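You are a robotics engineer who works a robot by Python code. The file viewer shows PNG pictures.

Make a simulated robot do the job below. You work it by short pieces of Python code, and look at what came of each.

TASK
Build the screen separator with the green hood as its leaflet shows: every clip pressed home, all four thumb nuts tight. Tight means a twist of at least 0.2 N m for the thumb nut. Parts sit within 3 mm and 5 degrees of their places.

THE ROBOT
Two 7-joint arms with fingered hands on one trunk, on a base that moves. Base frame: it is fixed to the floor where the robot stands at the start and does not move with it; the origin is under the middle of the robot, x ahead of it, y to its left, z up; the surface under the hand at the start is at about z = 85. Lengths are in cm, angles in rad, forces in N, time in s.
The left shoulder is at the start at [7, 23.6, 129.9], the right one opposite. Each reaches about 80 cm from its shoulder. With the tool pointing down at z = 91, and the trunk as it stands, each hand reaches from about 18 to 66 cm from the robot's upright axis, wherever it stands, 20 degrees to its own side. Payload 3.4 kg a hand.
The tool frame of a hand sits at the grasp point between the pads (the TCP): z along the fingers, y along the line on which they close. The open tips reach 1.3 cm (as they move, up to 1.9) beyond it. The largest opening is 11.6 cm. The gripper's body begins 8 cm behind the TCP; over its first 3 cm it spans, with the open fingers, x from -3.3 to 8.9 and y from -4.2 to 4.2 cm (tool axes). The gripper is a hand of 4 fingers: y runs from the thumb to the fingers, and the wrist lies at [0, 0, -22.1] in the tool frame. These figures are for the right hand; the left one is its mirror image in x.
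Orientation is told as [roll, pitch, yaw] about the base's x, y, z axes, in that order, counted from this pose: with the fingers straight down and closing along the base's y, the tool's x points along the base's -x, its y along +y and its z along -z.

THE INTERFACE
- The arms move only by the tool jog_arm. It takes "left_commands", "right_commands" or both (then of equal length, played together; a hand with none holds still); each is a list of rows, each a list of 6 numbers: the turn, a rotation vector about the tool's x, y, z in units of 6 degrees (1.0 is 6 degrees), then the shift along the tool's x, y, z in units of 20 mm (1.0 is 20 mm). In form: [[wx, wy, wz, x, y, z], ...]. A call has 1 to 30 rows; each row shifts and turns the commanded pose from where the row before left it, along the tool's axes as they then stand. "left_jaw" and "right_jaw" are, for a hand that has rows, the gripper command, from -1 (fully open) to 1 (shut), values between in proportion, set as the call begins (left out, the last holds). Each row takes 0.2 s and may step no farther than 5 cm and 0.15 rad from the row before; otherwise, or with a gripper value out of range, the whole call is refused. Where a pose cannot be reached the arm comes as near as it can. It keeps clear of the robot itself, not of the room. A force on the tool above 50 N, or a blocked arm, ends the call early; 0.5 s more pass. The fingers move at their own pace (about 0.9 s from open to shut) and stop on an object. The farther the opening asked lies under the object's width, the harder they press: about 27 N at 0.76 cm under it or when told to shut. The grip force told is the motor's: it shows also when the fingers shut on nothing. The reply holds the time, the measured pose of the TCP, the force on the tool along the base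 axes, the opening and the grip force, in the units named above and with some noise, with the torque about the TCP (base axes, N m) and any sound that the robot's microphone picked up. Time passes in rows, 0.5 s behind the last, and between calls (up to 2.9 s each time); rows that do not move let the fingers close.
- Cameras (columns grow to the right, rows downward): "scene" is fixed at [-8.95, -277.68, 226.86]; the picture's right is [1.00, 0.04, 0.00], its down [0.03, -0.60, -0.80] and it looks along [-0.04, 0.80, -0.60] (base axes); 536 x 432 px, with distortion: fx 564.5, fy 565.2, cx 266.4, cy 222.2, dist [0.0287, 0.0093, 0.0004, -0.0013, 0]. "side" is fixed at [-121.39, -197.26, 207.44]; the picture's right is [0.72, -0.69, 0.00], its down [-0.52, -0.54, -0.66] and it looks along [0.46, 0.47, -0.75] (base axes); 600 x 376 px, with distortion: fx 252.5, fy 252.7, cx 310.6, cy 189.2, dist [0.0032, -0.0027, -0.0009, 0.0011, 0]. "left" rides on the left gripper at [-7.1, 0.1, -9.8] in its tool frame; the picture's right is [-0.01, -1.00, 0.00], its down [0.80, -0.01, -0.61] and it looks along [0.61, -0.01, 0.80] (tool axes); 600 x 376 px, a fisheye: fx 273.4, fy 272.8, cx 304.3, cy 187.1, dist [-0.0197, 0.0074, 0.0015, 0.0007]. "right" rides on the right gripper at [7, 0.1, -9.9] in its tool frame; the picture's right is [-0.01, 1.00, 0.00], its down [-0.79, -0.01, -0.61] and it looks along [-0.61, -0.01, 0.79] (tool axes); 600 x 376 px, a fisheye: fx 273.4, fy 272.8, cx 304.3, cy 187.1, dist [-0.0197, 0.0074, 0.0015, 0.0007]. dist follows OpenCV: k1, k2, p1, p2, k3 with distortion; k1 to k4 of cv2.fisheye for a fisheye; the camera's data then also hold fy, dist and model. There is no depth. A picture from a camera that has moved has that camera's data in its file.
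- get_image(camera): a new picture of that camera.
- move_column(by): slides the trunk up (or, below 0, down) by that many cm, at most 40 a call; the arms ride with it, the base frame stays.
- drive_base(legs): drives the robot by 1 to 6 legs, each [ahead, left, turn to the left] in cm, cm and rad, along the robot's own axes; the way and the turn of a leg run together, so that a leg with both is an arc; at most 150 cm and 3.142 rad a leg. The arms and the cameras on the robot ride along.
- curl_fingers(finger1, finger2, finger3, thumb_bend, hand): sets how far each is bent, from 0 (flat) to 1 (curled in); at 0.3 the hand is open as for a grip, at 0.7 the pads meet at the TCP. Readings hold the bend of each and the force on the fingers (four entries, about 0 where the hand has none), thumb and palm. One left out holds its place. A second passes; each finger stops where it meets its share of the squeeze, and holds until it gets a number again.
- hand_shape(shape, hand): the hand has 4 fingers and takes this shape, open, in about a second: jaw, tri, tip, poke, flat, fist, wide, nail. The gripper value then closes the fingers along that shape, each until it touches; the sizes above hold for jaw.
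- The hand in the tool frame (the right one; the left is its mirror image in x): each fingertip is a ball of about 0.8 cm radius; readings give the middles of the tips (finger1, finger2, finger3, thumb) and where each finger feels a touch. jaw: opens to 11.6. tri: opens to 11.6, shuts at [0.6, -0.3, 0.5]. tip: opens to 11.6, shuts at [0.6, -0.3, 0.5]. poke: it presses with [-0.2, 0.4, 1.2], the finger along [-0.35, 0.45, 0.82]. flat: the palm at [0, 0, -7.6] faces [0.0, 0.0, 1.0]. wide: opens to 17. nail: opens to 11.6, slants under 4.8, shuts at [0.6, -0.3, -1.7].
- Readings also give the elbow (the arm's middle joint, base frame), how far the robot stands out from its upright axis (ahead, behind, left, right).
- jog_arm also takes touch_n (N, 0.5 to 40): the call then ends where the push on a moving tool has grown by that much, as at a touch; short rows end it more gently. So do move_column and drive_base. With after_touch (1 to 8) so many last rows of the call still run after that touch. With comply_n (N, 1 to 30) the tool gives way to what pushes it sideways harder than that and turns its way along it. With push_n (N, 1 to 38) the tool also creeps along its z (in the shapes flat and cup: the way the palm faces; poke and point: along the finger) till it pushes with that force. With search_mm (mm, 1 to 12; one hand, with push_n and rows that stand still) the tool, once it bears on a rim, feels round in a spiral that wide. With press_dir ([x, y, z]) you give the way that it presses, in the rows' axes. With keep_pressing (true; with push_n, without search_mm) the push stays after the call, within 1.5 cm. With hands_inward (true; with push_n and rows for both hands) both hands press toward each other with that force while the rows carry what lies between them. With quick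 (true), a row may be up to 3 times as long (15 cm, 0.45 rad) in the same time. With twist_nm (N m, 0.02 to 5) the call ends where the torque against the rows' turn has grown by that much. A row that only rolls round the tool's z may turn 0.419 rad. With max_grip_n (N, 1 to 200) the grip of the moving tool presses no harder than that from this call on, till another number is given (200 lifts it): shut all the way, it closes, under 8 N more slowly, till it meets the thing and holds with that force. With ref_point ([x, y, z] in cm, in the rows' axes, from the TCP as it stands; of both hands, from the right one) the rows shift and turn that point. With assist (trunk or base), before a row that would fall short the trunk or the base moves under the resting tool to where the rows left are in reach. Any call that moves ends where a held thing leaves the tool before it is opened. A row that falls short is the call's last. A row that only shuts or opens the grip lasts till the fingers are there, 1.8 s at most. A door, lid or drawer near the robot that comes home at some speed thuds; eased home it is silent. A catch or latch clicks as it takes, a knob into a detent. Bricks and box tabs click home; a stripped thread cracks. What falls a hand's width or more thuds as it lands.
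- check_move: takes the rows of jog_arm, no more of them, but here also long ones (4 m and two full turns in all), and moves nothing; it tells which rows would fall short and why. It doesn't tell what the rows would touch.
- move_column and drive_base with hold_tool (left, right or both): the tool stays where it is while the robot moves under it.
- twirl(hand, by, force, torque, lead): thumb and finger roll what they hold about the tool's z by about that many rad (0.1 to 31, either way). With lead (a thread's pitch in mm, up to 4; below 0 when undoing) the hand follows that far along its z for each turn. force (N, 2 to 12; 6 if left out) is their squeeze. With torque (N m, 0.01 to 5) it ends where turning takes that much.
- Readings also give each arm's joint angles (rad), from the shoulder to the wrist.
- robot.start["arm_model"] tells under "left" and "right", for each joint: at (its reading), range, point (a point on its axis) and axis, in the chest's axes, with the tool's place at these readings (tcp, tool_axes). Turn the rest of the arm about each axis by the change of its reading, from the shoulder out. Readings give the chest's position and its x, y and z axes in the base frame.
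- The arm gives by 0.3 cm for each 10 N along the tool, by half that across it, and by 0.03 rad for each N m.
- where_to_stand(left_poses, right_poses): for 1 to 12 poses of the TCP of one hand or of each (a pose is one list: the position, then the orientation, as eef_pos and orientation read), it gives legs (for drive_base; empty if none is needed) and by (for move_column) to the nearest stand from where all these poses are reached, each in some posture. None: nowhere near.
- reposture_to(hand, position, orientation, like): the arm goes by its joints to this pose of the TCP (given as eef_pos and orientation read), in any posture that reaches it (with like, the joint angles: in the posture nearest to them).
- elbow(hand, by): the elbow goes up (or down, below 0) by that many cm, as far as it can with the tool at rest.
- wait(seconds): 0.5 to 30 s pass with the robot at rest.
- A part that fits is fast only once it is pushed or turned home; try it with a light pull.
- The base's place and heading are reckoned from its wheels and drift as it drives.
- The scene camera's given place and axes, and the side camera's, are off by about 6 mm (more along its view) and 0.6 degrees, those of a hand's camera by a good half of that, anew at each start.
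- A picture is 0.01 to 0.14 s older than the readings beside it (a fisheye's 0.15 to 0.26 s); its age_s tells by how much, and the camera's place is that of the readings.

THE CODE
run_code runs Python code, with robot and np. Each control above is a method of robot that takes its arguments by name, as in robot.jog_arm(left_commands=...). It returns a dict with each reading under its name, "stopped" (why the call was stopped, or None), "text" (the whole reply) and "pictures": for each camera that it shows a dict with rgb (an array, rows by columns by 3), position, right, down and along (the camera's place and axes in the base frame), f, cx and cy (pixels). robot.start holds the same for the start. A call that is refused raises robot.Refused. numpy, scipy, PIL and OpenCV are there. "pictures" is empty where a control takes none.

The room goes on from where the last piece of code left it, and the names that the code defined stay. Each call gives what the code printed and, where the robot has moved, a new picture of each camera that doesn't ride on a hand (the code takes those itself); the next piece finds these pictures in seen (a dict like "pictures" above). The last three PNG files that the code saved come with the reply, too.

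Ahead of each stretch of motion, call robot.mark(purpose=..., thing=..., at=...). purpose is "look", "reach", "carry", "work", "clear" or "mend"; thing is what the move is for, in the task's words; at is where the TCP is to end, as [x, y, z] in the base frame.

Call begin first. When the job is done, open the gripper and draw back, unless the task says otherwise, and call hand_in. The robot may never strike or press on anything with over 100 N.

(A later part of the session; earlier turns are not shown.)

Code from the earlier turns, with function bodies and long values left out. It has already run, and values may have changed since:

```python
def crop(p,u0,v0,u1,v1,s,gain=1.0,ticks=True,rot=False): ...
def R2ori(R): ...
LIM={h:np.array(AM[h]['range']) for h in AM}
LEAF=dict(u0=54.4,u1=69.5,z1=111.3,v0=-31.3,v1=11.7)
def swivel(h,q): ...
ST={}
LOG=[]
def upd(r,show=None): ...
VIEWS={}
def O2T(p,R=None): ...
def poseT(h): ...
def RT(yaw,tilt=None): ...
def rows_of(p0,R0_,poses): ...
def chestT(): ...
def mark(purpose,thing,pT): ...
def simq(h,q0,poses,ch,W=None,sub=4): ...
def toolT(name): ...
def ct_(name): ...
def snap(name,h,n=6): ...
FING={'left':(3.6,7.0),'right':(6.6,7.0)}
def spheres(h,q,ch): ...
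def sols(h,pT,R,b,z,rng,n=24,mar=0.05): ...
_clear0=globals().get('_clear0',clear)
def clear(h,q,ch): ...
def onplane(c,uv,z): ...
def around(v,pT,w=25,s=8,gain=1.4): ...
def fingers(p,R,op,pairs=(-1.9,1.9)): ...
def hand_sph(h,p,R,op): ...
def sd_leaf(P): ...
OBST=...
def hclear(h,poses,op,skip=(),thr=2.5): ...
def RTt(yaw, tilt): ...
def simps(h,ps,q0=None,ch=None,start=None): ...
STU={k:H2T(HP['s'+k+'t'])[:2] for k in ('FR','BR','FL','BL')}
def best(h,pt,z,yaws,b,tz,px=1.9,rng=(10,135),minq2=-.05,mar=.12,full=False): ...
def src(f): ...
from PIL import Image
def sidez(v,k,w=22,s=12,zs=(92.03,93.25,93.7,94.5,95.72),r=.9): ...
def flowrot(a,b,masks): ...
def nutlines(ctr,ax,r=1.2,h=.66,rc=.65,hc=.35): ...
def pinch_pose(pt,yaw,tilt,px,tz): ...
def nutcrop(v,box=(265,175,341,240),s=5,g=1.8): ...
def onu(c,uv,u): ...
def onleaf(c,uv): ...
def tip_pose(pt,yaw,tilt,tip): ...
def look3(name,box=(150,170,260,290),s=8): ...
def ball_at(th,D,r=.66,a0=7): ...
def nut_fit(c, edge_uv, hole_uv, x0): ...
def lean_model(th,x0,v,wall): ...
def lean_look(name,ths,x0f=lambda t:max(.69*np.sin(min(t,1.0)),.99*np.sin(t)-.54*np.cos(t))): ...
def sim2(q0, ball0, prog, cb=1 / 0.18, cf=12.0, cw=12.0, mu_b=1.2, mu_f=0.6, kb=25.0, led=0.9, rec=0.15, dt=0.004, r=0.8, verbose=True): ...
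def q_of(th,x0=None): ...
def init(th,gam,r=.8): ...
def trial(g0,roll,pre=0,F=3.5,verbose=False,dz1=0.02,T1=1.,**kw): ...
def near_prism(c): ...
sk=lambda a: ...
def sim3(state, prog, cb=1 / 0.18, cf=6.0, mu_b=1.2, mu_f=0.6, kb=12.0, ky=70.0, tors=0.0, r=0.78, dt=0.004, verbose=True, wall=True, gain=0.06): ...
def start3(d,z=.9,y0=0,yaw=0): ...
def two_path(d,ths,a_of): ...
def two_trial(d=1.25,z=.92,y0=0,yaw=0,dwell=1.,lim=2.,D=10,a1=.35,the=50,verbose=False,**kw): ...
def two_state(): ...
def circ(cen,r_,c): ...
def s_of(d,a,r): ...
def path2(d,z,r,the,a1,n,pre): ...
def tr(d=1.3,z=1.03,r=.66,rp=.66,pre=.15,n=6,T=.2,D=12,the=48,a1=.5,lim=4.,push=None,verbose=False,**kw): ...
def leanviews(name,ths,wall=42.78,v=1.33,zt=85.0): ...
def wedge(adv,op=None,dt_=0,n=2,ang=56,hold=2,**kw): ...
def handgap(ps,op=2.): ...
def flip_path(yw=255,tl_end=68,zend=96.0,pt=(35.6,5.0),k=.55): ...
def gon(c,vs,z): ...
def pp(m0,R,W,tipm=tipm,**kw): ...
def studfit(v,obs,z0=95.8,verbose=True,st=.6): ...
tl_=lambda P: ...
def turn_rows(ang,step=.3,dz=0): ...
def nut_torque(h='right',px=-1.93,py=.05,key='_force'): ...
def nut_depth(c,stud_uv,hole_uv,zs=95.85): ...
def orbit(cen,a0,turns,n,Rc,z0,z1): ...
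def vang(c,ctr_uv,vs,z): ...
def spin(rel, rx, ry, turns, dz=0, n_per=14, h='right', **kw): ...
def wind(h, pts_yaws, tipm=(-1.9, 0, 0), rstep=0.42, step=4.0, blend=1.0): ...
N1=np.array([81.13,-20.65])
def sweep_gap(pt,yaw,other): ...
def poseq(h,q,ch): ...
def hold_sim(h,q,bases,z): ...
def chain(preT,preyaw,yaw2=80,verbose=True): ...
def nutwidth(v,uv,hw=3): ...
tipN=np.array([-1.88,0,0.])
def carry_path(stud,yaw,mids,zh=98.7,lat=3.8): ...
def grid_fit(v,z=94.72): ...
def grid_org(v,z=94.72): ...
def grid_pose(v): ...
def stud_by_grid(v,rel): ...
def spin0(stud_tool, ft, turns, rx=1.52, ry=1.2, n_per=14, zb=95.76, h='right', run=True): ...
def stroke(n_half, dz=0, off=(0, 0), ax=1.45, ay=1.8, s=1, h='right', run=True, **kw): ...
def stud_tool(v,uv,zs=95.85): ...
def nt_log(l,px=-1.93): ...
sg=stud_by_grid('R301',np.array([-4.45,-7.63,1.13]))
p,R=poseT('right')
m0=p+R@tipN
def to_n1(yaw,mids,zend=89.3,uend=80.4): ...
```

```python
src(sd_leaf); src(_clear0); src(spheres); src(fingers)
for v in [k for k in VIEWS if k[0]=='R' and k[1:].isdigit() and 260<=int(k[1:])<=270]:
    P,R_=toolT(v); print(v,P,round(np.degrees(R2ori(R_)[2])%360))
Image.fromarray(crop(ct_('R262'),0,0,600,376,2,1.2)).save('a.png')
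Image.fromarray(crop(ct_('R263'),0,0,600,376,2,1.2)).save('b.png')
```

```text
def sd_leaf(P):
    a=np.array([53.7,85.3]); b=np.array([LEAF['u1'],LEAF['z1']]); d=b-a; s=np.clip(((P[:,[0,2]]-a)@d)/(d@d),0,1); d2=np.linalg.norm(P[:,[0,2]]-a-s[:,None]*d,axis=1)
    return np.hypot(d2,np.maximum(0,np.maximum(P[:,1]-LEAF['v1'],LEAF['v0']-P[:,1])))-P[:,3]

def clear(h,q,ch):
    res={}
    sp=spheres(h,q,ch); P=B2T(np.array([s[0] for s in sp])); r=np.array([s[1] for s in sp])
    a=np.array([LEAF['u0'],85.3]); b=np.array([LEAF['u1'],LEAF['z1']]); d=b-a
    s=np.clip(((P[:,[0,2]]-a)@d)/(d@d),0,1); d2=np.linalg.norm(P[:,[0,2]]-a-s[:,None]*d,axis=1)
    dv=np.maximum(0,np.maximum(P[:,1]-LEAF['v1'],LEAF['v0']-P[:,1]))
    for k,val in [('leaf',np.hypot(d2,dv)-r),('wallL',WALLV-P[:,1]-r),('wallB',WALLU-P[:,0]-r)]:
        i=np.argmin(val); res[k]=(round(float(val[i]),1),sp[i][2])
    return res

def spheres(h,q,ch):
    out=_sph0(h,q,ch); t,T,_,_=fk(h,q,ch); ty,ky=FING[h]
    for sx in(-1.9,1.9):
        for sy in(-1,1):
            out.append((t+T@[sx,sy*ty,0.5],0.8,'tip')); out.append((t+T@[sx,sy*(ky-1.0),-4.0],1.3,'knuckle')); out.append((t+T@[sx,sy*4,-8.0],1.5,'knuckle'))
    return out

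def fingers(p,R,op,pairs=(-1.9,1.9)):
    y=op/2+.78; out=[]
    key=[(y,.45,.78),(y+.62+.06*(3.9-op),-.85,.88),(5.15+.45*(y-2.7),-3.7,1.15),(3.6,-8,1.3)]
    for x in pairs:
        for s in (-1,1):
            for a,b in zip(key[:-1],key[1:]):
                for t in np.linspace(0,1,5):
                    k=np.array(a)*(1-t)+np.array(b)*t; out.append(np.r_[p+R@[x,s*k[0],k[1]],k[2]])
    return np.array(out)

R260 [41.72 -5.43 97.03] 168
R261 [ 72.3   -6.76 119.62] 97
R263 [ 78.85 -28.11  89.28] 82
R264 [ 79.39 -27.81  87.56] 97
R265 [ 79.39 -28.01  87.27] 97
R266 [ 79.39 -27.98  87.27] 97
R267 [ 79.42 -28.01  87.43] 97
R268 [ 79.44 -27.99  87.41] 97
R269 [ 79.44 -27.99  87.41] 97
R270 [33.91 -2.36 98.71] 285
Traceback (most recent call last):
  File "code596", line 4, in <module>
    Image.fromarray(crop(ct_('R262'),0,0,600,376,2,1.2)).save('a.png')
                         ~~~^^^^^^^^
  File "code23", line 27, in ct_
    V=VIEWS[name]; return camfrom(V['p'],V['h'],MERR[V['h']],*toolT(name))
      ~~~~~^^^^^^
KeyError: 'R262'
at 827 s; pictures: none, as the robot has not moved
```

```python
Image.fromarray(crop(ct_('R261'),0,0,600,376,2,1.2)).save('a.png')
Image.fromarray(crop(ct_('R263'),0,0,600,376,2,1.2)).save('b.png'); print(LEAF)
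b=(19.95,-1.75,34.9); FING['right']=(6.6,7.4)
for yaw in (0,15,30,45,60,75,90,105,120,135,150,165,180):
    Rr=RT(yaw); pT=np.r_[N1,87.25]-Rr@[-1.87,0,0]; o,ch=sols('right',pT,Rr,b,142.5,(10,110),n=36,mar=.08)
    out=[]
    for s,q in o:
        if q[5]<0 or q[1]<0: continue
        cl=clear('right',q,ch); out.append((s,cl['leaf'][0],cl['leaf'][1][:2]))
    print(yaw,clear('right',o[0][1],ch)['wallB'] if o else None,out)
```

```text
{'u0': 53.8, 'u1': 69.60000000000001, 'z1': 111.5, 'v0': -30.3, 'v1': 11.8}
0 (6.1, 'hand') [(40, 3.2, 'fo'), (50, 2.9, 'fo'), (60, 2.4, 'fo'), (70, 1.7, 'fo'), (80, 1.0, 'fo'), (90, 0.4, 'fo'), (100, -0.3, 'fo'), (110, -1.0, 'fo')]
15 (5.7, 'knuckle') [(40, 3.2, 'fo'), (50, 2.9, 'fo'), (60, 2.4, 'fo'), (70, 1.7, 'fo'), (80, 1.0, 'fo'), (90, 0.4, 'fo'), (100, -0.3, 'fo'), (110, -1.0, 'fo')]
30 (4.2, 'knuckle') [(30, 3.6, 'fo'), (40, 3.3, 'fo'), (50, 3.0, 'fo'), (60, 2.4, 'fo'), (70, 1.8, 'fo'), (80, 1.1, 'fo'), (90, 0.4, 'fo'), (100, -0.2, 'fo'), (110, -0.9, 'fo')]
45 (2.8, 'knuckle') [(30, 3.8, 'fo'), (40, 3.5, 'fo'), (50, 3.1, 'fo'), (60, 2.5, 'fo'), (70, 1.9, 'fo'), (80, 1.3, 'fo'), (90, 0.6, 'fo'), (100, -0.1, 'fo'), (110, -0.7, 'fo')]
60 (1.8, 'knuckle') [(30, 4.0, 'fo'), (40, 3.7, 'fo'), (50, 3.2, 'fo'), (60, 2.7, 'fo'), (70, 2.1, 'fo'), (80, 1.4, 'fo'), (90, 0.8, 'fo'), (100, 0.1, 'fo'), (110, -0.5, 'fo')]
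75 (1.2, 'knuckle') [(30, 4.3, 'fo'), (40, 3.9, 'fo'), (50, 3.4, 'fo'), (60, 2.9, 'fo'), (70, 2.3, 'fo'), (80, 1.7, 'fo'), (90, 1.0, 'fo'), (100, 0.3, 'fo'), (110, -0.4, 'fo')]
90 (1.0, 'knuckle') [(30, 4.4, 'fo'), (40, 4.1, 'fo'), (50, 3.6, 'fo'), (60, 3.1, 'fo'), (70, 2.6, 'fo'), (80, 1.9, 'fo'), (90, 1.2, 'fo'), (100, 0.5, 'fo'), (110, -0.2, 'fo')]
105 (0.2, 'knuckle') [(30, 4.6, 'fo'), (40, 4.3, 'fo'), (50, 3.9, 'fo'), (60, 3.4, 'fo'), (70, 2.8, 'fo'), (80, 2.1, 'fo'), (90, 1.4, 'fo'), (100, 0.7, 'fo'), (110, 0.0, 'fo')]
120 (-0.0, 'knuckle') [(30, 4.8, 'fo'), (40, 4.5, 'fo'), (50, 4.1, 'fo'), (60, 3.6, 'fo'), (70, 2.9, 'fo'), (80, 2.3, 'fo'), (90, 1.6, 'fo'), (100, 1.0, 'fo'), (110, 0.3, 'fo')]
135 (-1.6, 'cam') [(30, 5.0, 'fo'), (40, 4.7, 'fo'), (50, 4.2, 'fo'), (60, 3.7, 'fo'), (70, 3.1, 'fo'), (80, 2.5, 'fo'), (90, 1.8, 'fo'), (100, 1.2, 'fo'), (110, 0.6, 'fo')]
150 (-3.3, 'cam') [(30, 5.1, 'fo'), (40, 4.8, 'fo'), (50, 4.3, 'fo'), (60, 3.8, 'fo'), (70, 3.2, 'fo'), (80, 2.6, 'fo'), (90, 2.0, 'fo'), (100, 1.4, 'fo'), (110, 0.8, 'fo')]
165 (-4.3, 'cam') [(30, 5.2, 'fo'), (40, 4.9, 'fo'), (50, 4.4, 'fo'), (60, 3.9, 'fo'), (70, 3.3, 'fo'), (80, 2.7, 'fo'), (90, 2.1, 'fo'), (100, 1.5, 'fo'), (110, 0.9, 'fo')]
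180 (-4.7, 'cam') [(30, 5.3, 'fo'), (40, 4.9, 'fo'), (50, 4.5, 'fo'), (60, 3.9, 'fo'), (70, 3.4, 'fo'), (80, 2.8, 'fo'), (90, 2.2, 'fo'), (100, 1.6, 'fo'), (110, 0.9, 'fo')]
at 827 s; pictures: a.png, b.png
```

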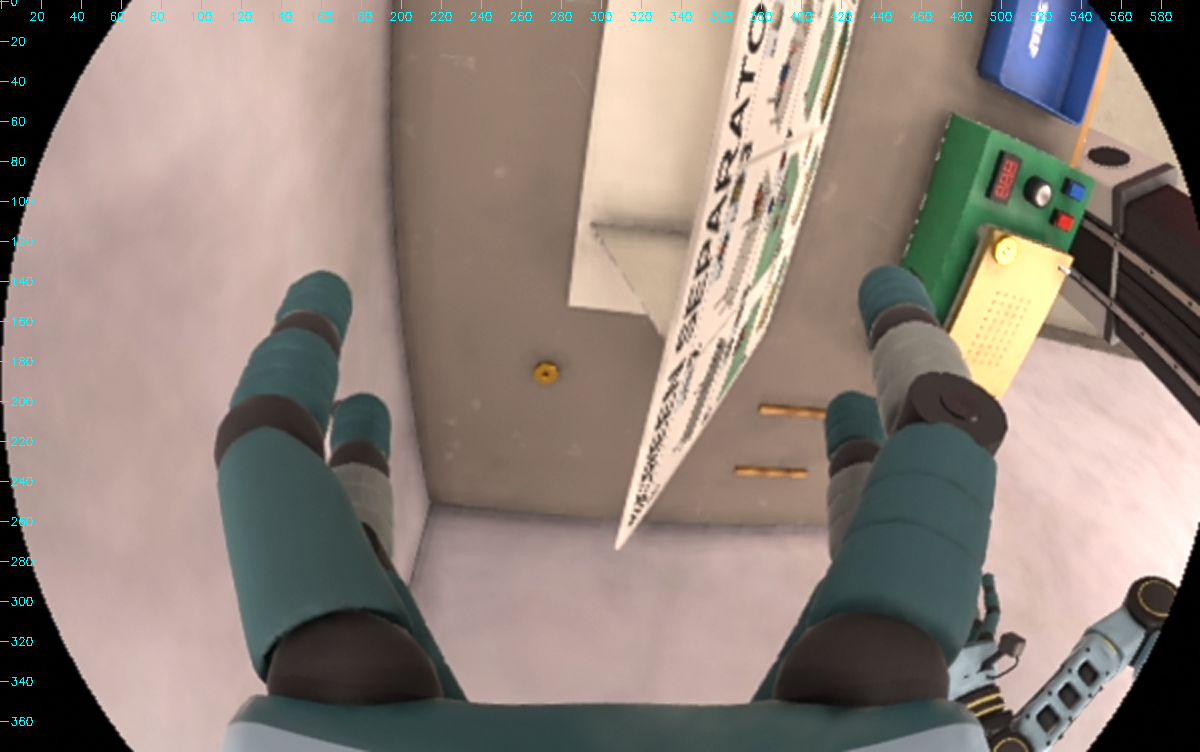

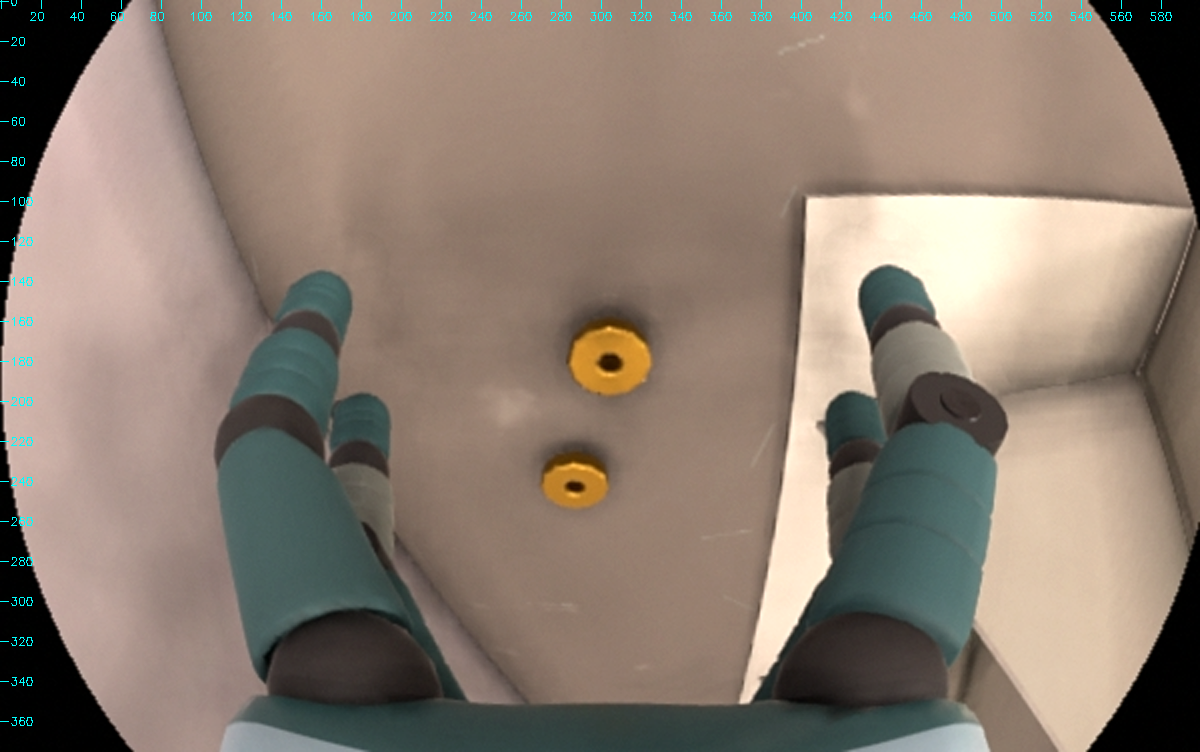

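```python
Image.fromarray(np.hstack([around(v,np.r_[N1,85.9],22,14,1.1) for v in ('R263','R265')])).save('a.png')
for yaw in (50,60):
  for mids in ([((45,-4,101.5),.15),((54,-7,108),.3),((65,-14,118),.55),((76.5,-20,118),.8),((80.5,-21,108),.95)],
             [((45,-4,101.5),.05),((54,-7,108),.1),((65,-14,118),.3),((76.5,-20,118),.7),((80.5,-21,108),.9)],
             [((45,0,101.5),.3),((54,-2,108),.55),((66,-11,118),.7),((76.5,-19,118),.8),((80.5,-21,108),.9)],
             [((45,-10,101.5),.3),((54,-16,108),.55),((66,-21,118),.7),((76.5,-22,118),.8),((80.5,-21,108),.9)]):
    ps=to_n1(yaw,mids,uend=81); qs=simps('right',ps); cl=[clear('right',q_,chestT()) for q_ in qs]
    Q_=np.array(qs); mg=np.minimum(Q_-LIM['right'][:,0],LIM['right'][:,1]-Q_).min(0)
    print(yaw,len(ps),'sw',[round(swivel('right',q_)) for q_ in qs[::3]],round(swivel('right',qs[-1])),'leaf',min(c_['leaf'] for c_ in cl),cl[-1]['leaf'],'wallB',min(c_['wallB'] for c_ in cl),'maxq4 %.2f'%Q_[:,3].max(),qs[-1].round(2))
```

```text
50 21 sw [147, 102, 87, 79, 79, 75, 67] 64 leaf (-0.4, 'tip') (3.4, 'fore') wallB (2.9, 'knuckle') maxq4 2.48 [ 0.71  1.17 -1.47  1.16 -1.6   0.8   1.29]
50 23 sw [147, 103, 86, 102, 104, 100, 71, 39] 36 leaf (1.0, 'tip') (4.7, 'fore') wallB (2.7, 'knuckle') maxq4 2.49 [ 1.32  1.06 -2.44  1.16 -1.1   0.54  1.2 ]
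50 22 sw [147, 124, 94, 84, 96, 91, 59, 36] 36 leaf (1.5, 'tip') (4.7, 'fore') wallB (2.7, 'knuckle') maxq4 2.49 [ 1.32  1.06 -2.44  1.16 -1.1   0.54  1.2 ]
50 21 sw [147, 110, 64, 51, 51, 80, 55] 44 leaf (0.9, 'tip') (4.4, 'fore') wallB (2.7, 'knuckle') maxq4 2.47 [ 1.19  1.11 -2.21  1.16 -1.26  0.61  1.25]
60 20 sw [147, 101, 85, 79, 80, 73, 65] 64 leaf (-0.4, 'tip') (3.6, 'fore') wallB (2.2, 'knuckle') maxq4 2.49 [ 0.72  1.17 -1.48  1.15 -1.58  0.8   1.1 ]
60 22 sw [147, 103, 85, 102, 103, 95, 59, 35] 35 leaf (1.7, 'tip') (4.8, 'fore') wallB (2.2, 'knuckle') maxq4 2.49 [ 1.31  1.06 -2.43  1.15 -1.08  0.55  1.  ]
60 22 sw [147, 122, 94, 86, 96, 89, 59, 36] 36 leaf (1.1, 'tip') (4.8, 'fore') wallB (2.2, 'knuckle') maxq4 2.49 [ 1.3   1.06 -2.42  1.15 -1.09  0.55  1.01]
60 21 sw [147, 106, 62, 53, 53, 86, 94] 100 leaf (-0.7, 'knuckle') (1.2, 'fore') wallB (2.2, 'knuckle') maxq4 2.47 [-3.02  2.19  2.72  1.15 -2.07  1.11  1.  ]
at 827 s; pictures: a.png
```

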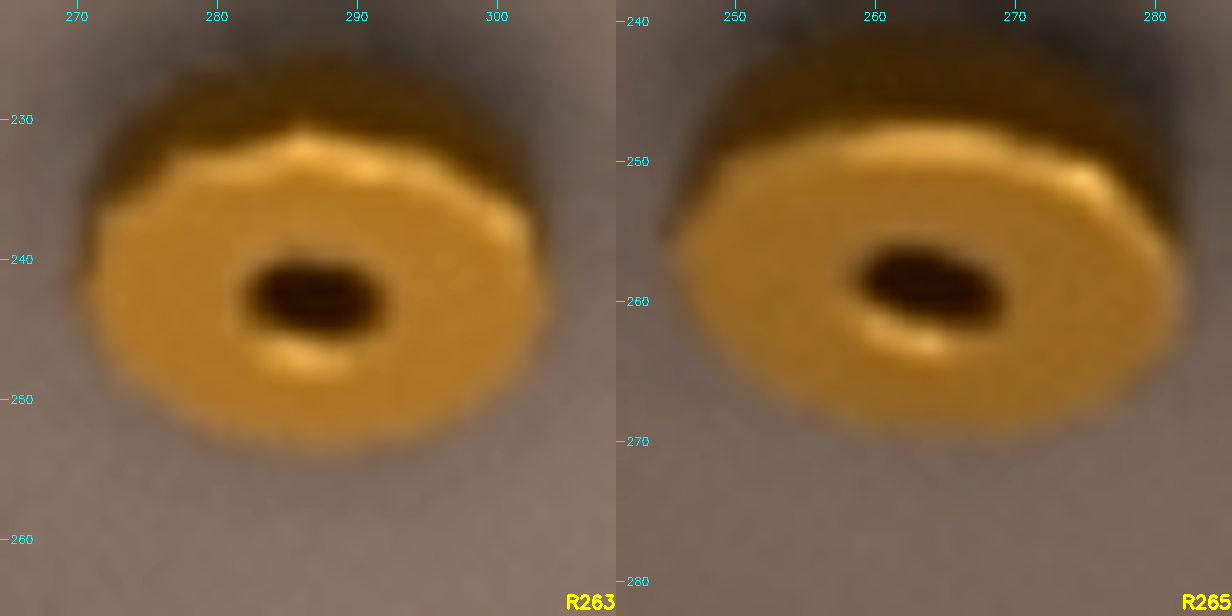

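```python
vang(ct_('R263'),(286.6,242.0),[(286,230.5),(295.5,232.3),(302,236.5),(277,232.3),(271.5,236.7)],85.92)
W=[(m0+[0,0,2.2],160,0),((36,-4.5,100.5),155,0),((45,-2,103),135,0),((53.5,-4,110),112,0),((63,-11,119.5),95,0),((76,-19,119.5),80,0)]
ps=pp(m0,R,W,tipm=tipN,step=4.6,rstep=.146,blend=3.); qs=simps('right',ps); cl=[clear('right',q_,chestT()) for q_ in qs]
print(len(ps),'sw',[round(swivel('right',q_)) for q_ in qs],'leaf',min(c_['leaf'] for c_ in cl),np.array(qs)[:,3].max(),qs[-1].round(2),hclear('right',ps[2:],11.6,skip=('nutA',)),handgap(ps,11.6))
cm=robot.check_move(right_commands=rows_of(p,R,ps)); print(cm['text'][:200])
if 'every row is in reach' in cm['text'] and min(c_['leaf'] for c_ in cl)[0]>2:
    mark('reach','thumb nut',ps[-1][0])
    r=upd(robot.jog_arm(right_commands=rows_of(p,R,ps),right_jaw=-1),'right')
    snap('R302','right'); Image.fromarray(crop(ct_('R302'),0,0,600,376,2,1.2)).save('a.png')
```

```text
[21. 19. 20. 23. 24.] [1.21 1.22 1.26 1.19 1.18]
15 sw [145, 144, 123, 104, 89, 99, 93, 89, 83, 78, 74, 89, 89, 89, 89] leaf (-0.6, 'tip') 2.4758173016761127 [ 1.55  1.76 -1.58  1.97 -1.58  1.54  0.99] {} 22.8
right hand would fall short: row 3, 5, 6, 7, 8, 9, 10 (row 3: joint 4 at its end (1 is at the shoulder); short by 1.0 cm and 0.035 rad; another posture of the arm reaches the last pose; with assist th
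at 827 s; pictures: scene, side
```

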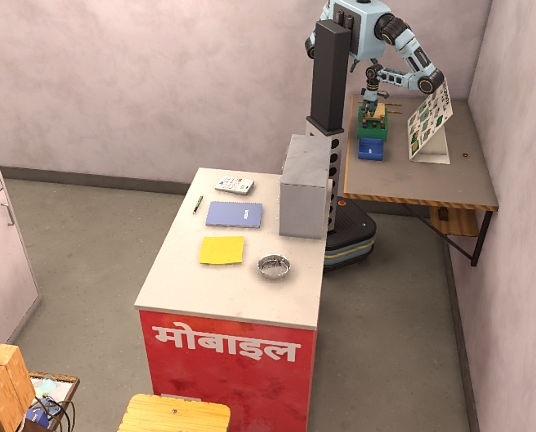

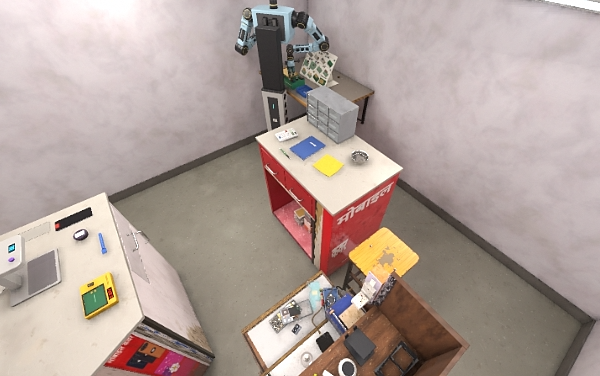

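```python
W=[(m0+[0,0,2.2],160,0),((36,-1,99.8),155,0),((45,4,102.5),138,0),((52.5,4.5,110),116,0),((60.5,-1,119),98,0),((76,-18,119.5),80,0)]
ps=pp(m0,R,W,tipm=tipN,step=4.6,rstep=.146,blend=3.); qs=simps('right',ps); cl=[clear('right',q_,chestT()) for q_ in qs]
print(len(ps),'sw',[round(swivel('right',q_)) for q_ in qs],'leaf',min(c_['leaf'] for c_ in cl),np.array(qs)[:,3].round(2),qs[-1].round(2),hclear('right',ps[2:],11.6,skip=('nutA',)),handgap(ps,11.6))
cm=robot.check_move(right_commands=rows_of(p,R,ps)); print(cm['text'][:200])
if 'every row is in reach' in cm['text'] and min(c_['leaf'] for c_ in cl)[0]>2:
    mark('reach','thumb nut',ps[-1][0])
    r=upd(robot.jog_arm(right_commands=rows_of(p,R,ps),right_jaw=-1),'right')
    snap('R302','right'); Image.fromarray(crop(ct_('R302'),0,0,600,376,2,1.2)).save('a.png')
```

```text
16 sw [144, 133, 122, 115, 110, 107, 105, 102, 99, 96, 93, 90, 87, 85, 84, 84] leaf (5.4, 'tip') [2.43 2.44 2.42 2.39 2.37 2.39 2.4  2.42 2.44 2.43 2.4  2.34 2.26 2.16 2.04 1.98] [ 1.08  1.75 -1.17  1.98 -1.52  1.47  1.02] {} 20.3
every row is in reach
right fingertips at the last pose, as now bent (base frame): [[71.5, -30.5, 118.9], [71.7, -26.5, 119.0], [73.9, -27.2, 119.1], [72.2, -30.7, 119.0]]
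right t 831.3 T [ 75.4  -20.19 119.29] rpyT [-0.06  0.4  79.45] F [-0.32 -0.65  0.  ] M [-0.    0.02 -0.02] open 11.55 gf 0.1 ff [0.0, 0.0, 0.1, 0.0, 0.0, 0.0]
    q [ 1.06  1.77 -1.16  2.   -1.52  1.46  1.04] sw 83 elbT [ 53.14 -40.49 144.97] {'leaf': (6.6, 'tip'), 'wallL': (54.4, 'upper'), 'wallB': (7.0, 'knuckle'), 'stud': (38.2, 'tip')} chestT [ 20.04  -1.88 142.47] hd 34.9
     ["right joints allow a turn about the tool's z of: [1.92, -4.014]", 'stops so far: 1']
at 831 s; pictures: scene, side, a.png
```

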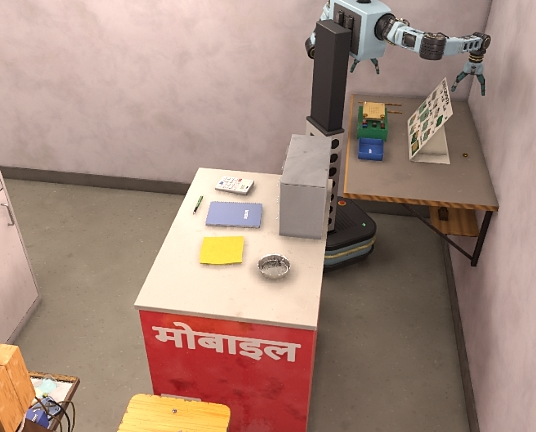

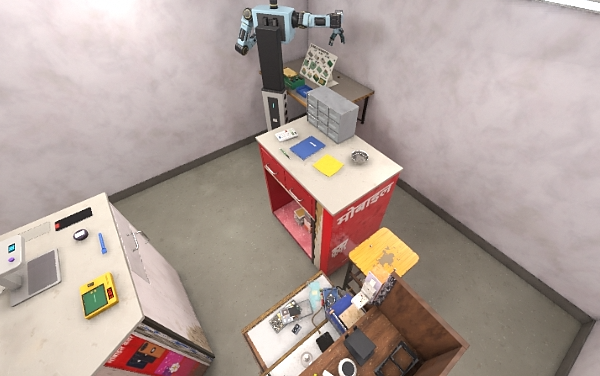

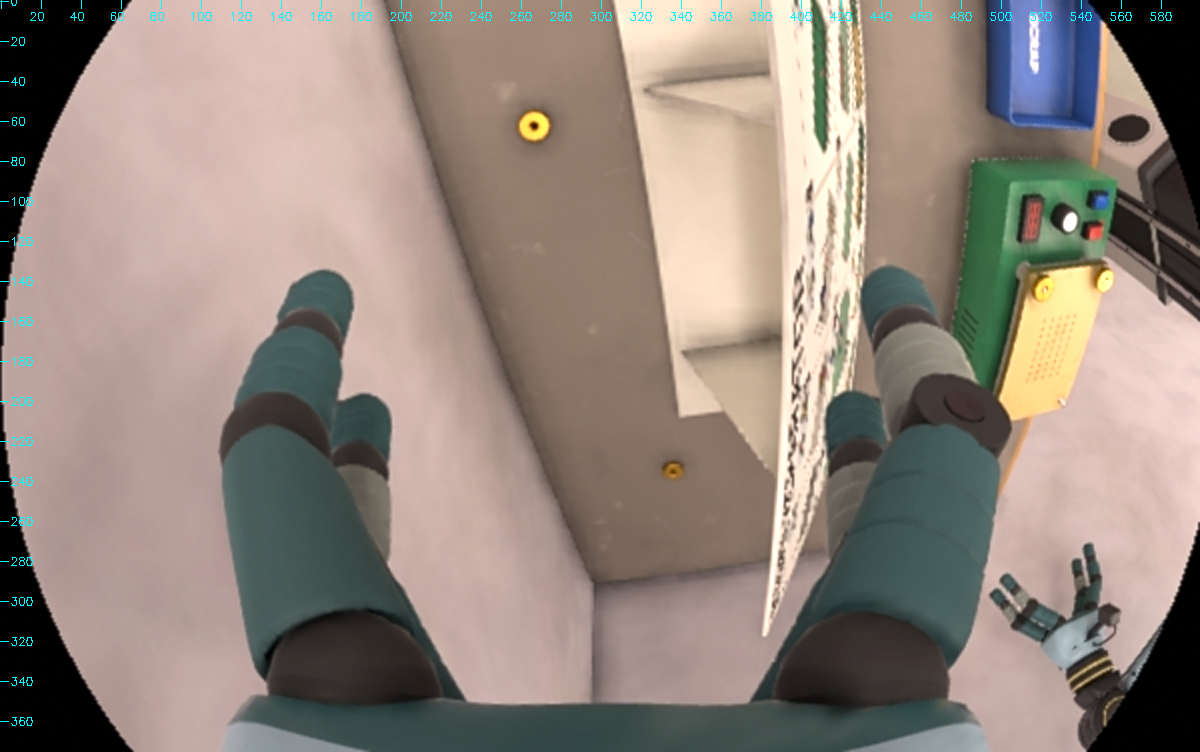

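```python
c=ct_('R302'); print(onplane(c,(266.8,62.6),85.92))
p,R=poseT('right'); m0=p+R@tipN
for W in ([((80.3,-20.5,116.5),72,0),((80.8,-20.7,104),62,0),((81,-20.7,95),50,0),((81.1,-20.65,89.2),36.5,0)],
          [((80.3,-20.5,116.5),75,0),((80.8,-20.7,104),70,0),((81,-20.7,96),58,0),((81.1,-20.65,89.2),36.5,0)]):
    ps=pp(m0,R,W,tipm=tipN,step=4.,rstep=.14,blend=2.5); qs=simps('right',ps); cl=[clear('right',q_,chestT()) for q_ in qs]
    print(len(ps),'sw',[round(swivel('right',q_)) for q_ in qs],[c_['leaf'] for c_ in cl],min(c_['wallB'] for c_ in cl),qs[-1].round(2))
    print(robot.check_move(right_commands=rows_of(p,R,ps))['text'][:60])
```

```text
[ 81.06 -20.6   85.92]
10 sw [82, 81, 79, 76, 73, 71, 68, 66, 65, 65] [(5.7, 'tip'), (4.1, 'tip'), (2.4, 'tip'), (2.4, 'knuckle'), (2.7, 'knuckle'), (2.7, 'cam'), (2.3, 'cam'), (3.5, 'cam'), (4.3, 'fore'), (3.2, 'fore')] (2.5, 'knuckle') [ 0.7   1.18 -1.47  1.19 -1.63  0.8   1.56]
every row is in reach
right fingertips at the last pose, as 
11 sw [82, 82, 79, 76, 73, 71, 69, 67, 66, 65, 65] [(5.7, 'tip'), (4.2, 'tip'), (2.5, 'tip'), (2.6, 'knuckle'), (2.7, 'knuckle'), (4.1, 'cam'), (3.3, 'cam'), (3.9, 'cam'), (4.2, 'cam'), (4.0, 'fore'), (3.2, 'fore')] (2.2, 'knuckle') [ 0.7   1.18 -1.47  1.19 -1.63  0.8   1.56]
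every row is in reach
right fingertips at the last pose, as
at 831 s; pictures: scene, side
```

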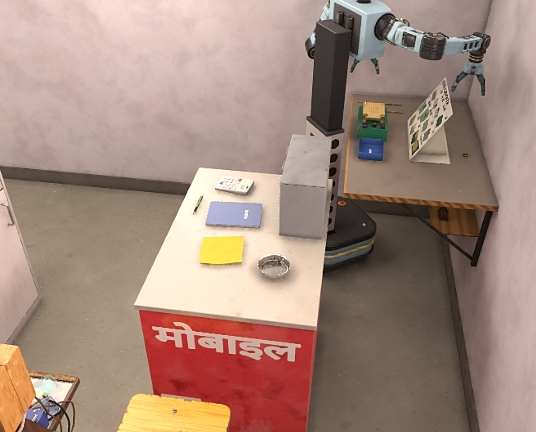

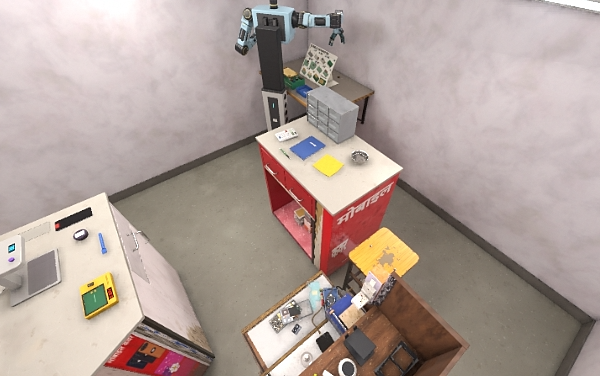

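```python
mark('reach','thumb nut',ps[-1][0]-[0,0,2])
r=upd(robot.jog_arm(right_commands=rows_of(p,R,ps)+[[0]*6]),'right')
snap('R303','right'); c=ct_('R303'); Image.fromarray(crop(c,0,0,600,376,2,1.2)).save('a.png')
Image.fromarray(around('R303',np.r_[N1,85.9],28,16,1.1)).save('b.png')
```

```text
right t 834.6 T [ 79.88 -21.83  89.38] rpyT [ 0.23  0.06 36.25] F [ 0.22  0.63 -0.1 ] M [-0.03 -0.02 -0.02] open 11.55 gf 0.0 ff [0.0, 0.0, 0.1, 0.0, 0.1, 0.1]
    q [ 0.73  1.18 -1.49  1.18 -1.6   0.8   1.55] sw 64 elbT [ 60.13 -31.95 132.6 ] {'leaf': (3.7, 'fore'), 'wallL': (54.5, 'upper'), 'wallB': (3.5, 'knuckle'), 'stud': (35.6, 'knuckle')} chestT [ 20.22  -1.9  142.38] hd 34.9
     ["right joints allow a turn about the tool's z of: [1.396, -4.538]", 'stops so far: 1']
at 835 s; pictures: scene, side, a.png, b.png
```

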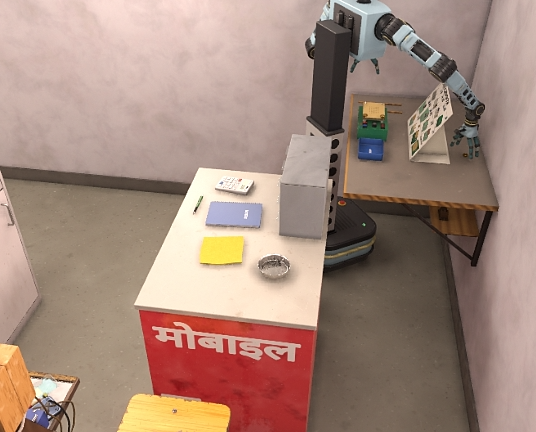

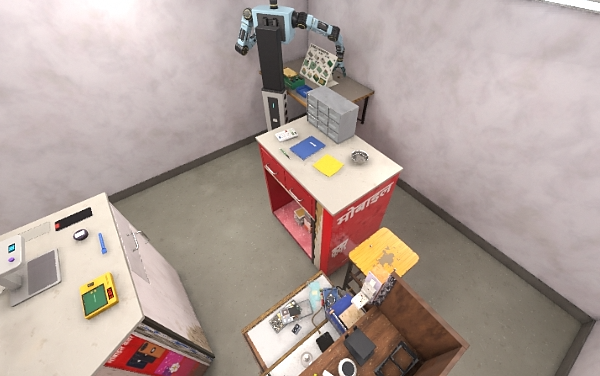

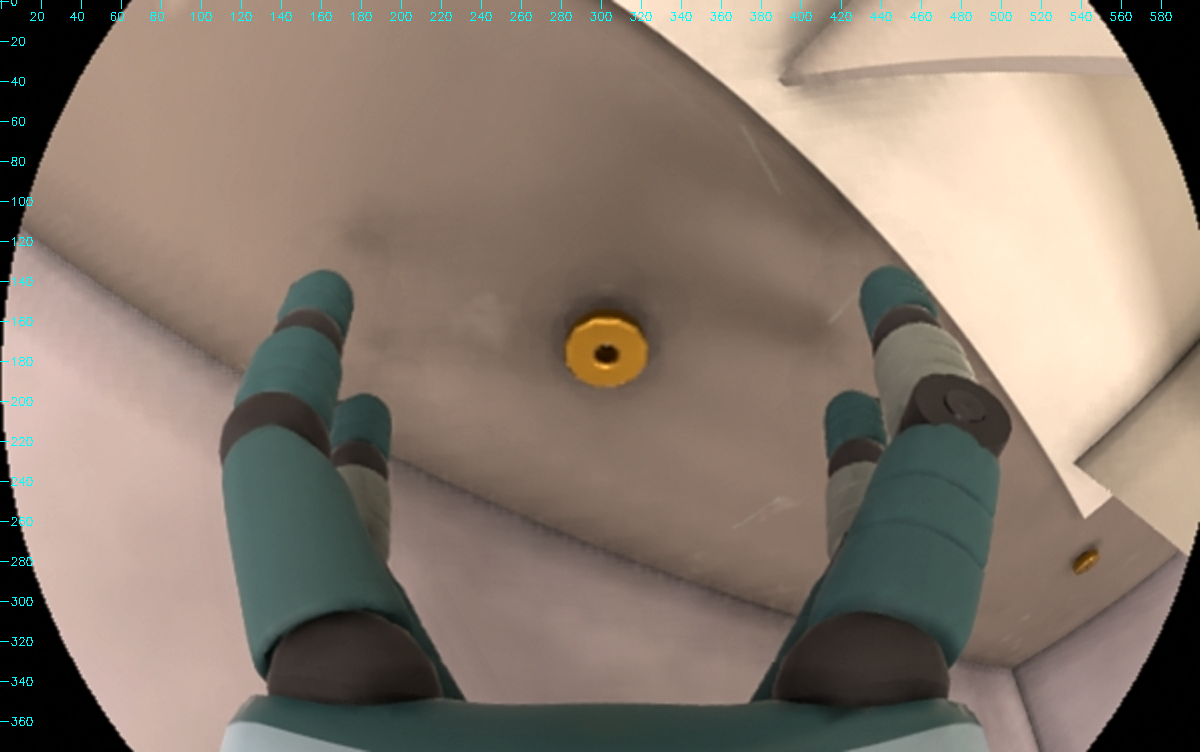

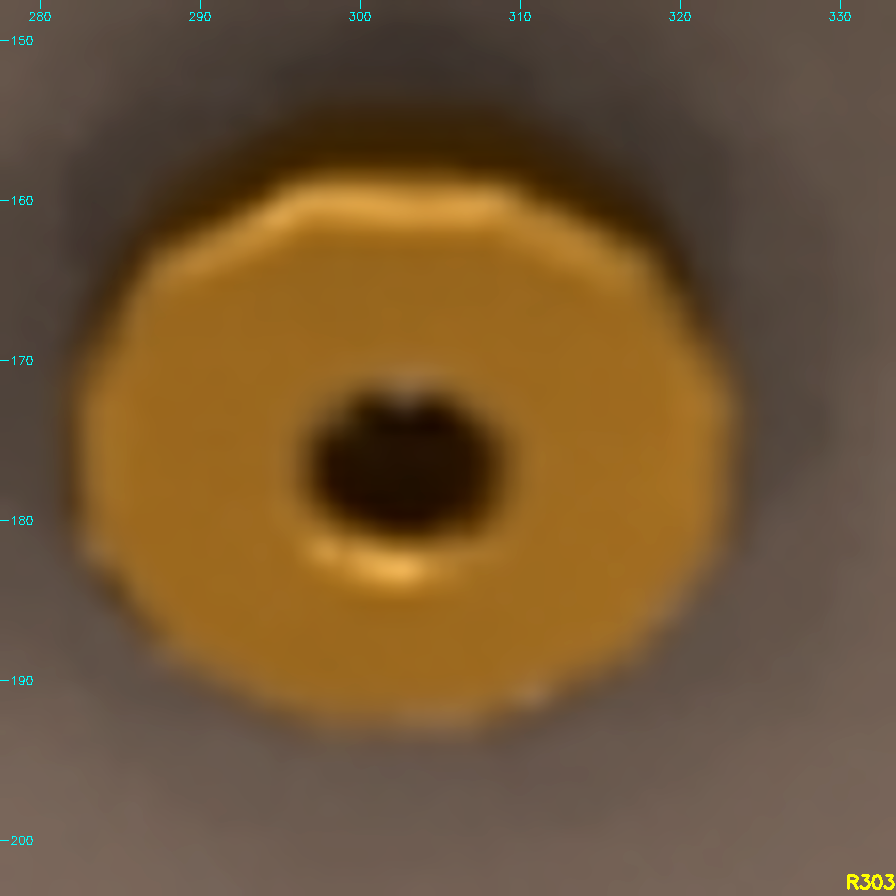

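```python
nt=stud_tool('R303',(302.4,176.2),85.92); print(nt,toolT('R303')[0])
p,R=poseT('right'); d=np.array([nt[0]+1.87,nt[1],toolT('R303')[0][2]-87.29])
r=upd(robot.jog_arm(right_commands=[[0,0,0]+(d*w/2).tolist() for w in (.45,.4,.15)]+[[0]*6]),'right')
snap('R304','right'); c=ct_('R304')
Image.fromarray(np.hstack([crop(ct_(v),275,175,331,231,10,1.2) for v in ('R266','R304')])).save('b.png')
```

```text
[-1.76 -0.04  3.44] [ 79.84 -21.81  89.36]
right t 835.6 T [ 79.73 -21.85  87.2 ] rpyT [ 0.23  0.06 36.36] F [0.2  0.02 0.3 ] M [-0.02  0.01  0.02] open 11.55 gf 0.1 ff [0.1, 0.1, 0.0, 0.0, 0.1, 0.1]
    q [ 0.7   1.11 -1.49  1.08 -1.57  0.77  1.5 ] sw 63 elbT [ 60.48 -30.87 131.16] {'leaf': (2.3, 'fore'), 'wallL': (54.4, 'upper'), 'wallB': (3.6, 'knuckle'), 'stud': (35.5, 'knuckle')} chestT [ 20.22  -1.89 142.38] hd 34.9
     ["right joints allow a turn about the tool's z of: [1.396, -4.538]", 'stops so far: 1']
at 836 s; pictures: scene, side, b.png
```

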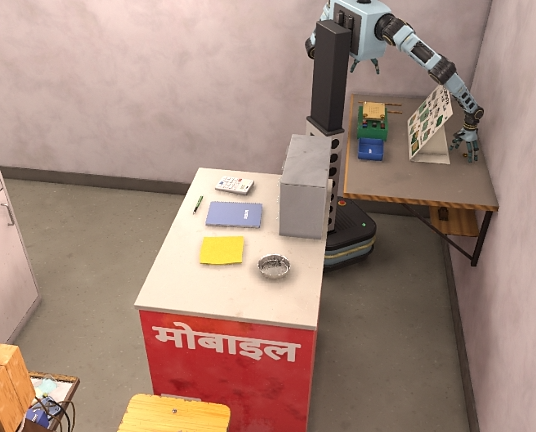

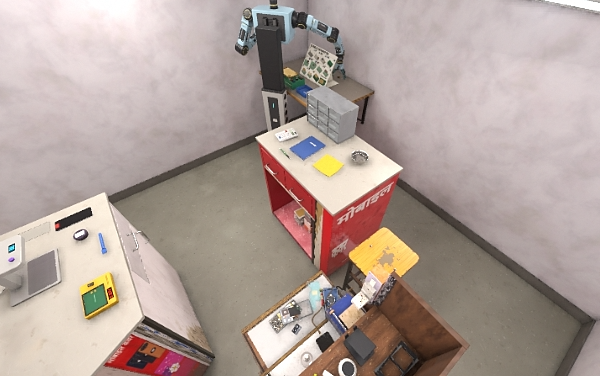

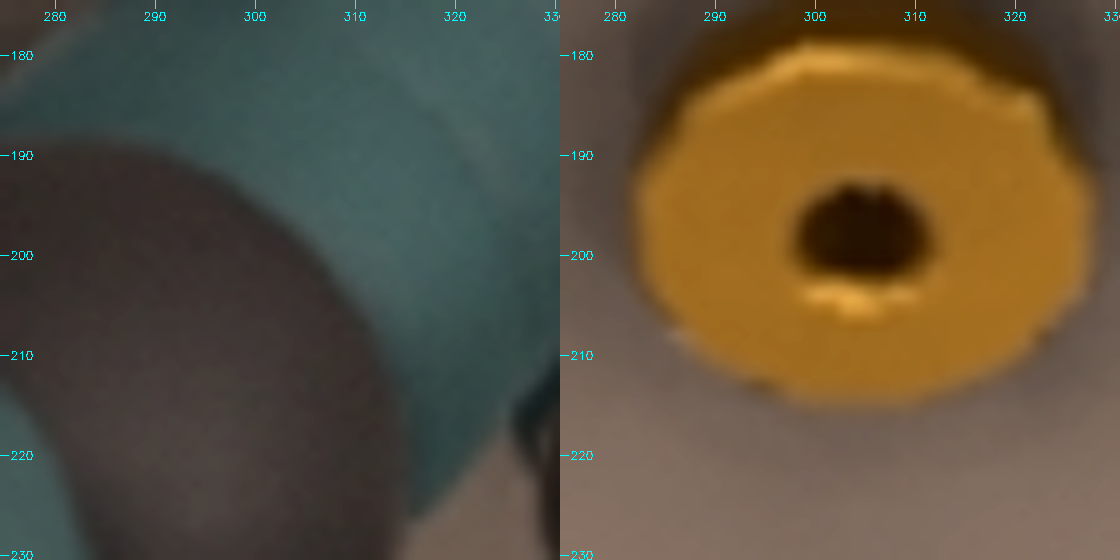

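```python
Image.fromarray(np.hstack([crop(ct_(v),275,170,331,226,10,1.2) for v in ('R265','R304')])).save('b.png')
print(stud_tool('R304',(304.4,197.3),85.92),toolT('R304')[0],toolT('R265')[0])
```

```text
[-1.57  0.07  1.29] [ 79.69 -21.8   87.21] [ 79.39 -28.01  87.27]
at 836 s; pictures: b.png
```

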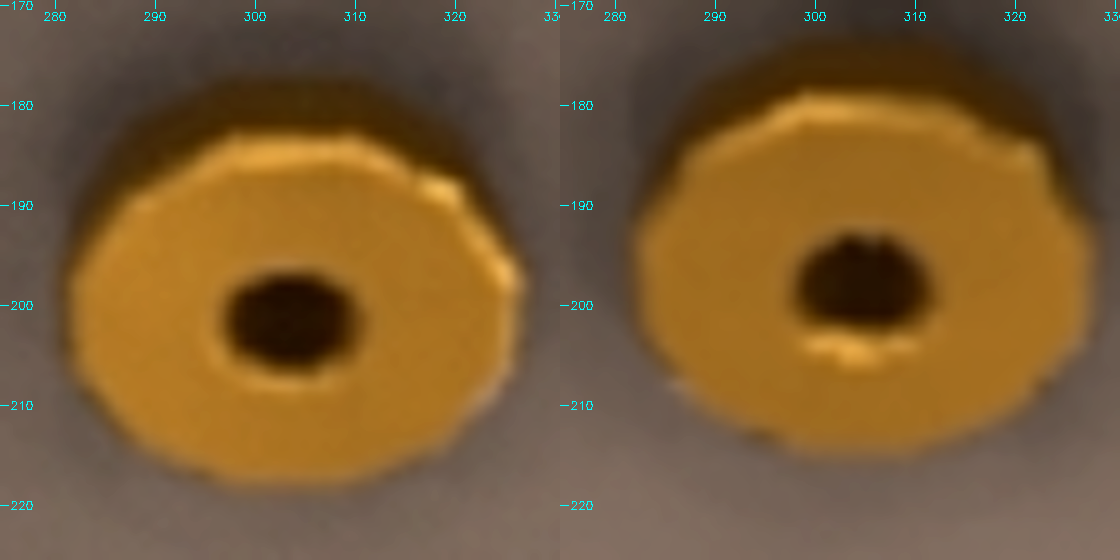

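```python
r=upd(robot.jog_arm(right_commands=[[0,0,0,.135,.025,-.025],[0]*6]),'right')
snap('R305','right'); c=ct_('R305')
Image.fromarray(np.hstack([crop(ct_(v),275,170,331,226,10,1.2) for v in ('R265','R305')])).save('b.png')
g=c['rgb'][190:212,292:316].astype(float).sum(2); w=np.clip(120-g,0,None); yy,xx=np.mgrid[190:212,292:316]; hc=np.array([(w*xx).sum(),(w*yy).sum()])/w.sum(); print(hc,stud_tool('R305',hc,85.92))
g=ct_('R265')['rgb'][190:212,292:316].astype(float).sum(2); w=np.clip(120-g,0,None); h0=np.array([(w*xx).sum(),(w*yy).sum()])/w.sum(); print(h0)
if abs(hc[1]-h0[1])<1.3:
    r=upd(robot.hand_shape(shape='flat',hand='right'),'right'); print(np.array(ST['right_fingertips']))
    r=upd(robot.jog_arm(right_commands=[[0]*6]*3,push_n=5),'right'); print(np.array(ST['right_fingertips']))
```

```text
right t 836.1 T [ 79.51 -22.    87.39] rpyT [ 0.23 -0.06 36.25] F [ 0.2  -0.78  0.7 ] M [-0.02  0.01 -0.04] open 11.55 gf 0.2 ff [0.0, 0.0, 0.0, 0.0, 0.0, 0.1]
    q [ 0.7   1.12 -1.49  1.11 -1.58  0.76  1.52] sw 63 elbT [ 60.07 -31.11 131.59] {'leaf': (2.3, 'fore'), 'wallL': (54.5, 'upper'), 'wallB': (3.8, 'knuckle'), 'stud': (35.2, 'knuckle')} chestT [ 20.21  -1.9  142.38] hd 34.9
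     ["right joints allow a turn about the tool's z of: [1.396, -4.538]", 'stops so far: 1']
[303.68 201.89] [-2.    0.03  1.43]
[303.59 201.57]
right t 837.0 T [ 79.5  -21.97  87.39] rpyT [ 0.23  0.06 36.25] F [-0.35  0.36  0.1 ] M [-0.   -0.04 -0.01] open 0.03 gf 0.0 ff [0.0, 1.4, 1.5, 0.1, 0.0, 0.0]
    q [ 0.7   1.12 -1.49  1.11 -1.58  0.76  1.52] sw 63 elbT [ 59.99 -30.77 131.57] {'leaf': (2.3, 'fore'), 'wallL': (54.4, 'upper'), 'wallB': (3.9, 'knuckle'), 'stud': (35.2, 'knuckle')} chestT [ 20.21  -1.89 142.38] hd 34.9
     ['right_touch: [-, [-2.03, 1.2, 1.58], [-2.01, -1.26, 1.39], -]', 'stops so far: 1']
[[ 1.95  3.21  1.48]
 [-1.92  1.89  1.49]
 [-1.89 -1.82  1.47]
 [ 1.95  2.14  0.19]]
right t 838.3 T [ 79.44 -22.06  87.19] rpyT [ 0.   -0.29 36.3 ] F [ 0.69 -0.72  4.6 ] M [-0.02 -0.1  -0.04] open 0.03 gf 0.0 ff [0.0, 7.0, 9.2, 0.1, 0.1, 0.0]
    q [ 0.69  1.12 -1.49  1.1  -1.58  0.76  1.51] sw 63 elbT [ 60.18 -31.11 131.61] {'leaf': (2.0, 'fore'), 'wallL': (54.5, 'upper'), 'wallB': (4.1, 'knuckle'), 'stud': (35.1, 'knuckle')} chestT [ 19.88  -1.92 142.43] hd 34.9
     ['left_mean force: [0.1, 0.37, -0.25]', 'right_mean force: [-0.28, -0.81, 3.21]', 'right_touch: [-, [-1.98, 1.3, 1.45], [-1.98, -1.48, 1.64], -]', "right joints allow a turn about the tool's z of: [1.396, -4.538]", 'stops so far: 1']
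[[ 1.95  3.21  1.48]
 [-1.94  1.72  1.36]
 [-1.95 -1.64  1.38]
 [ 1.95  2.14  0.19]]
at 838 s; pictures: scene, side, b.png
```

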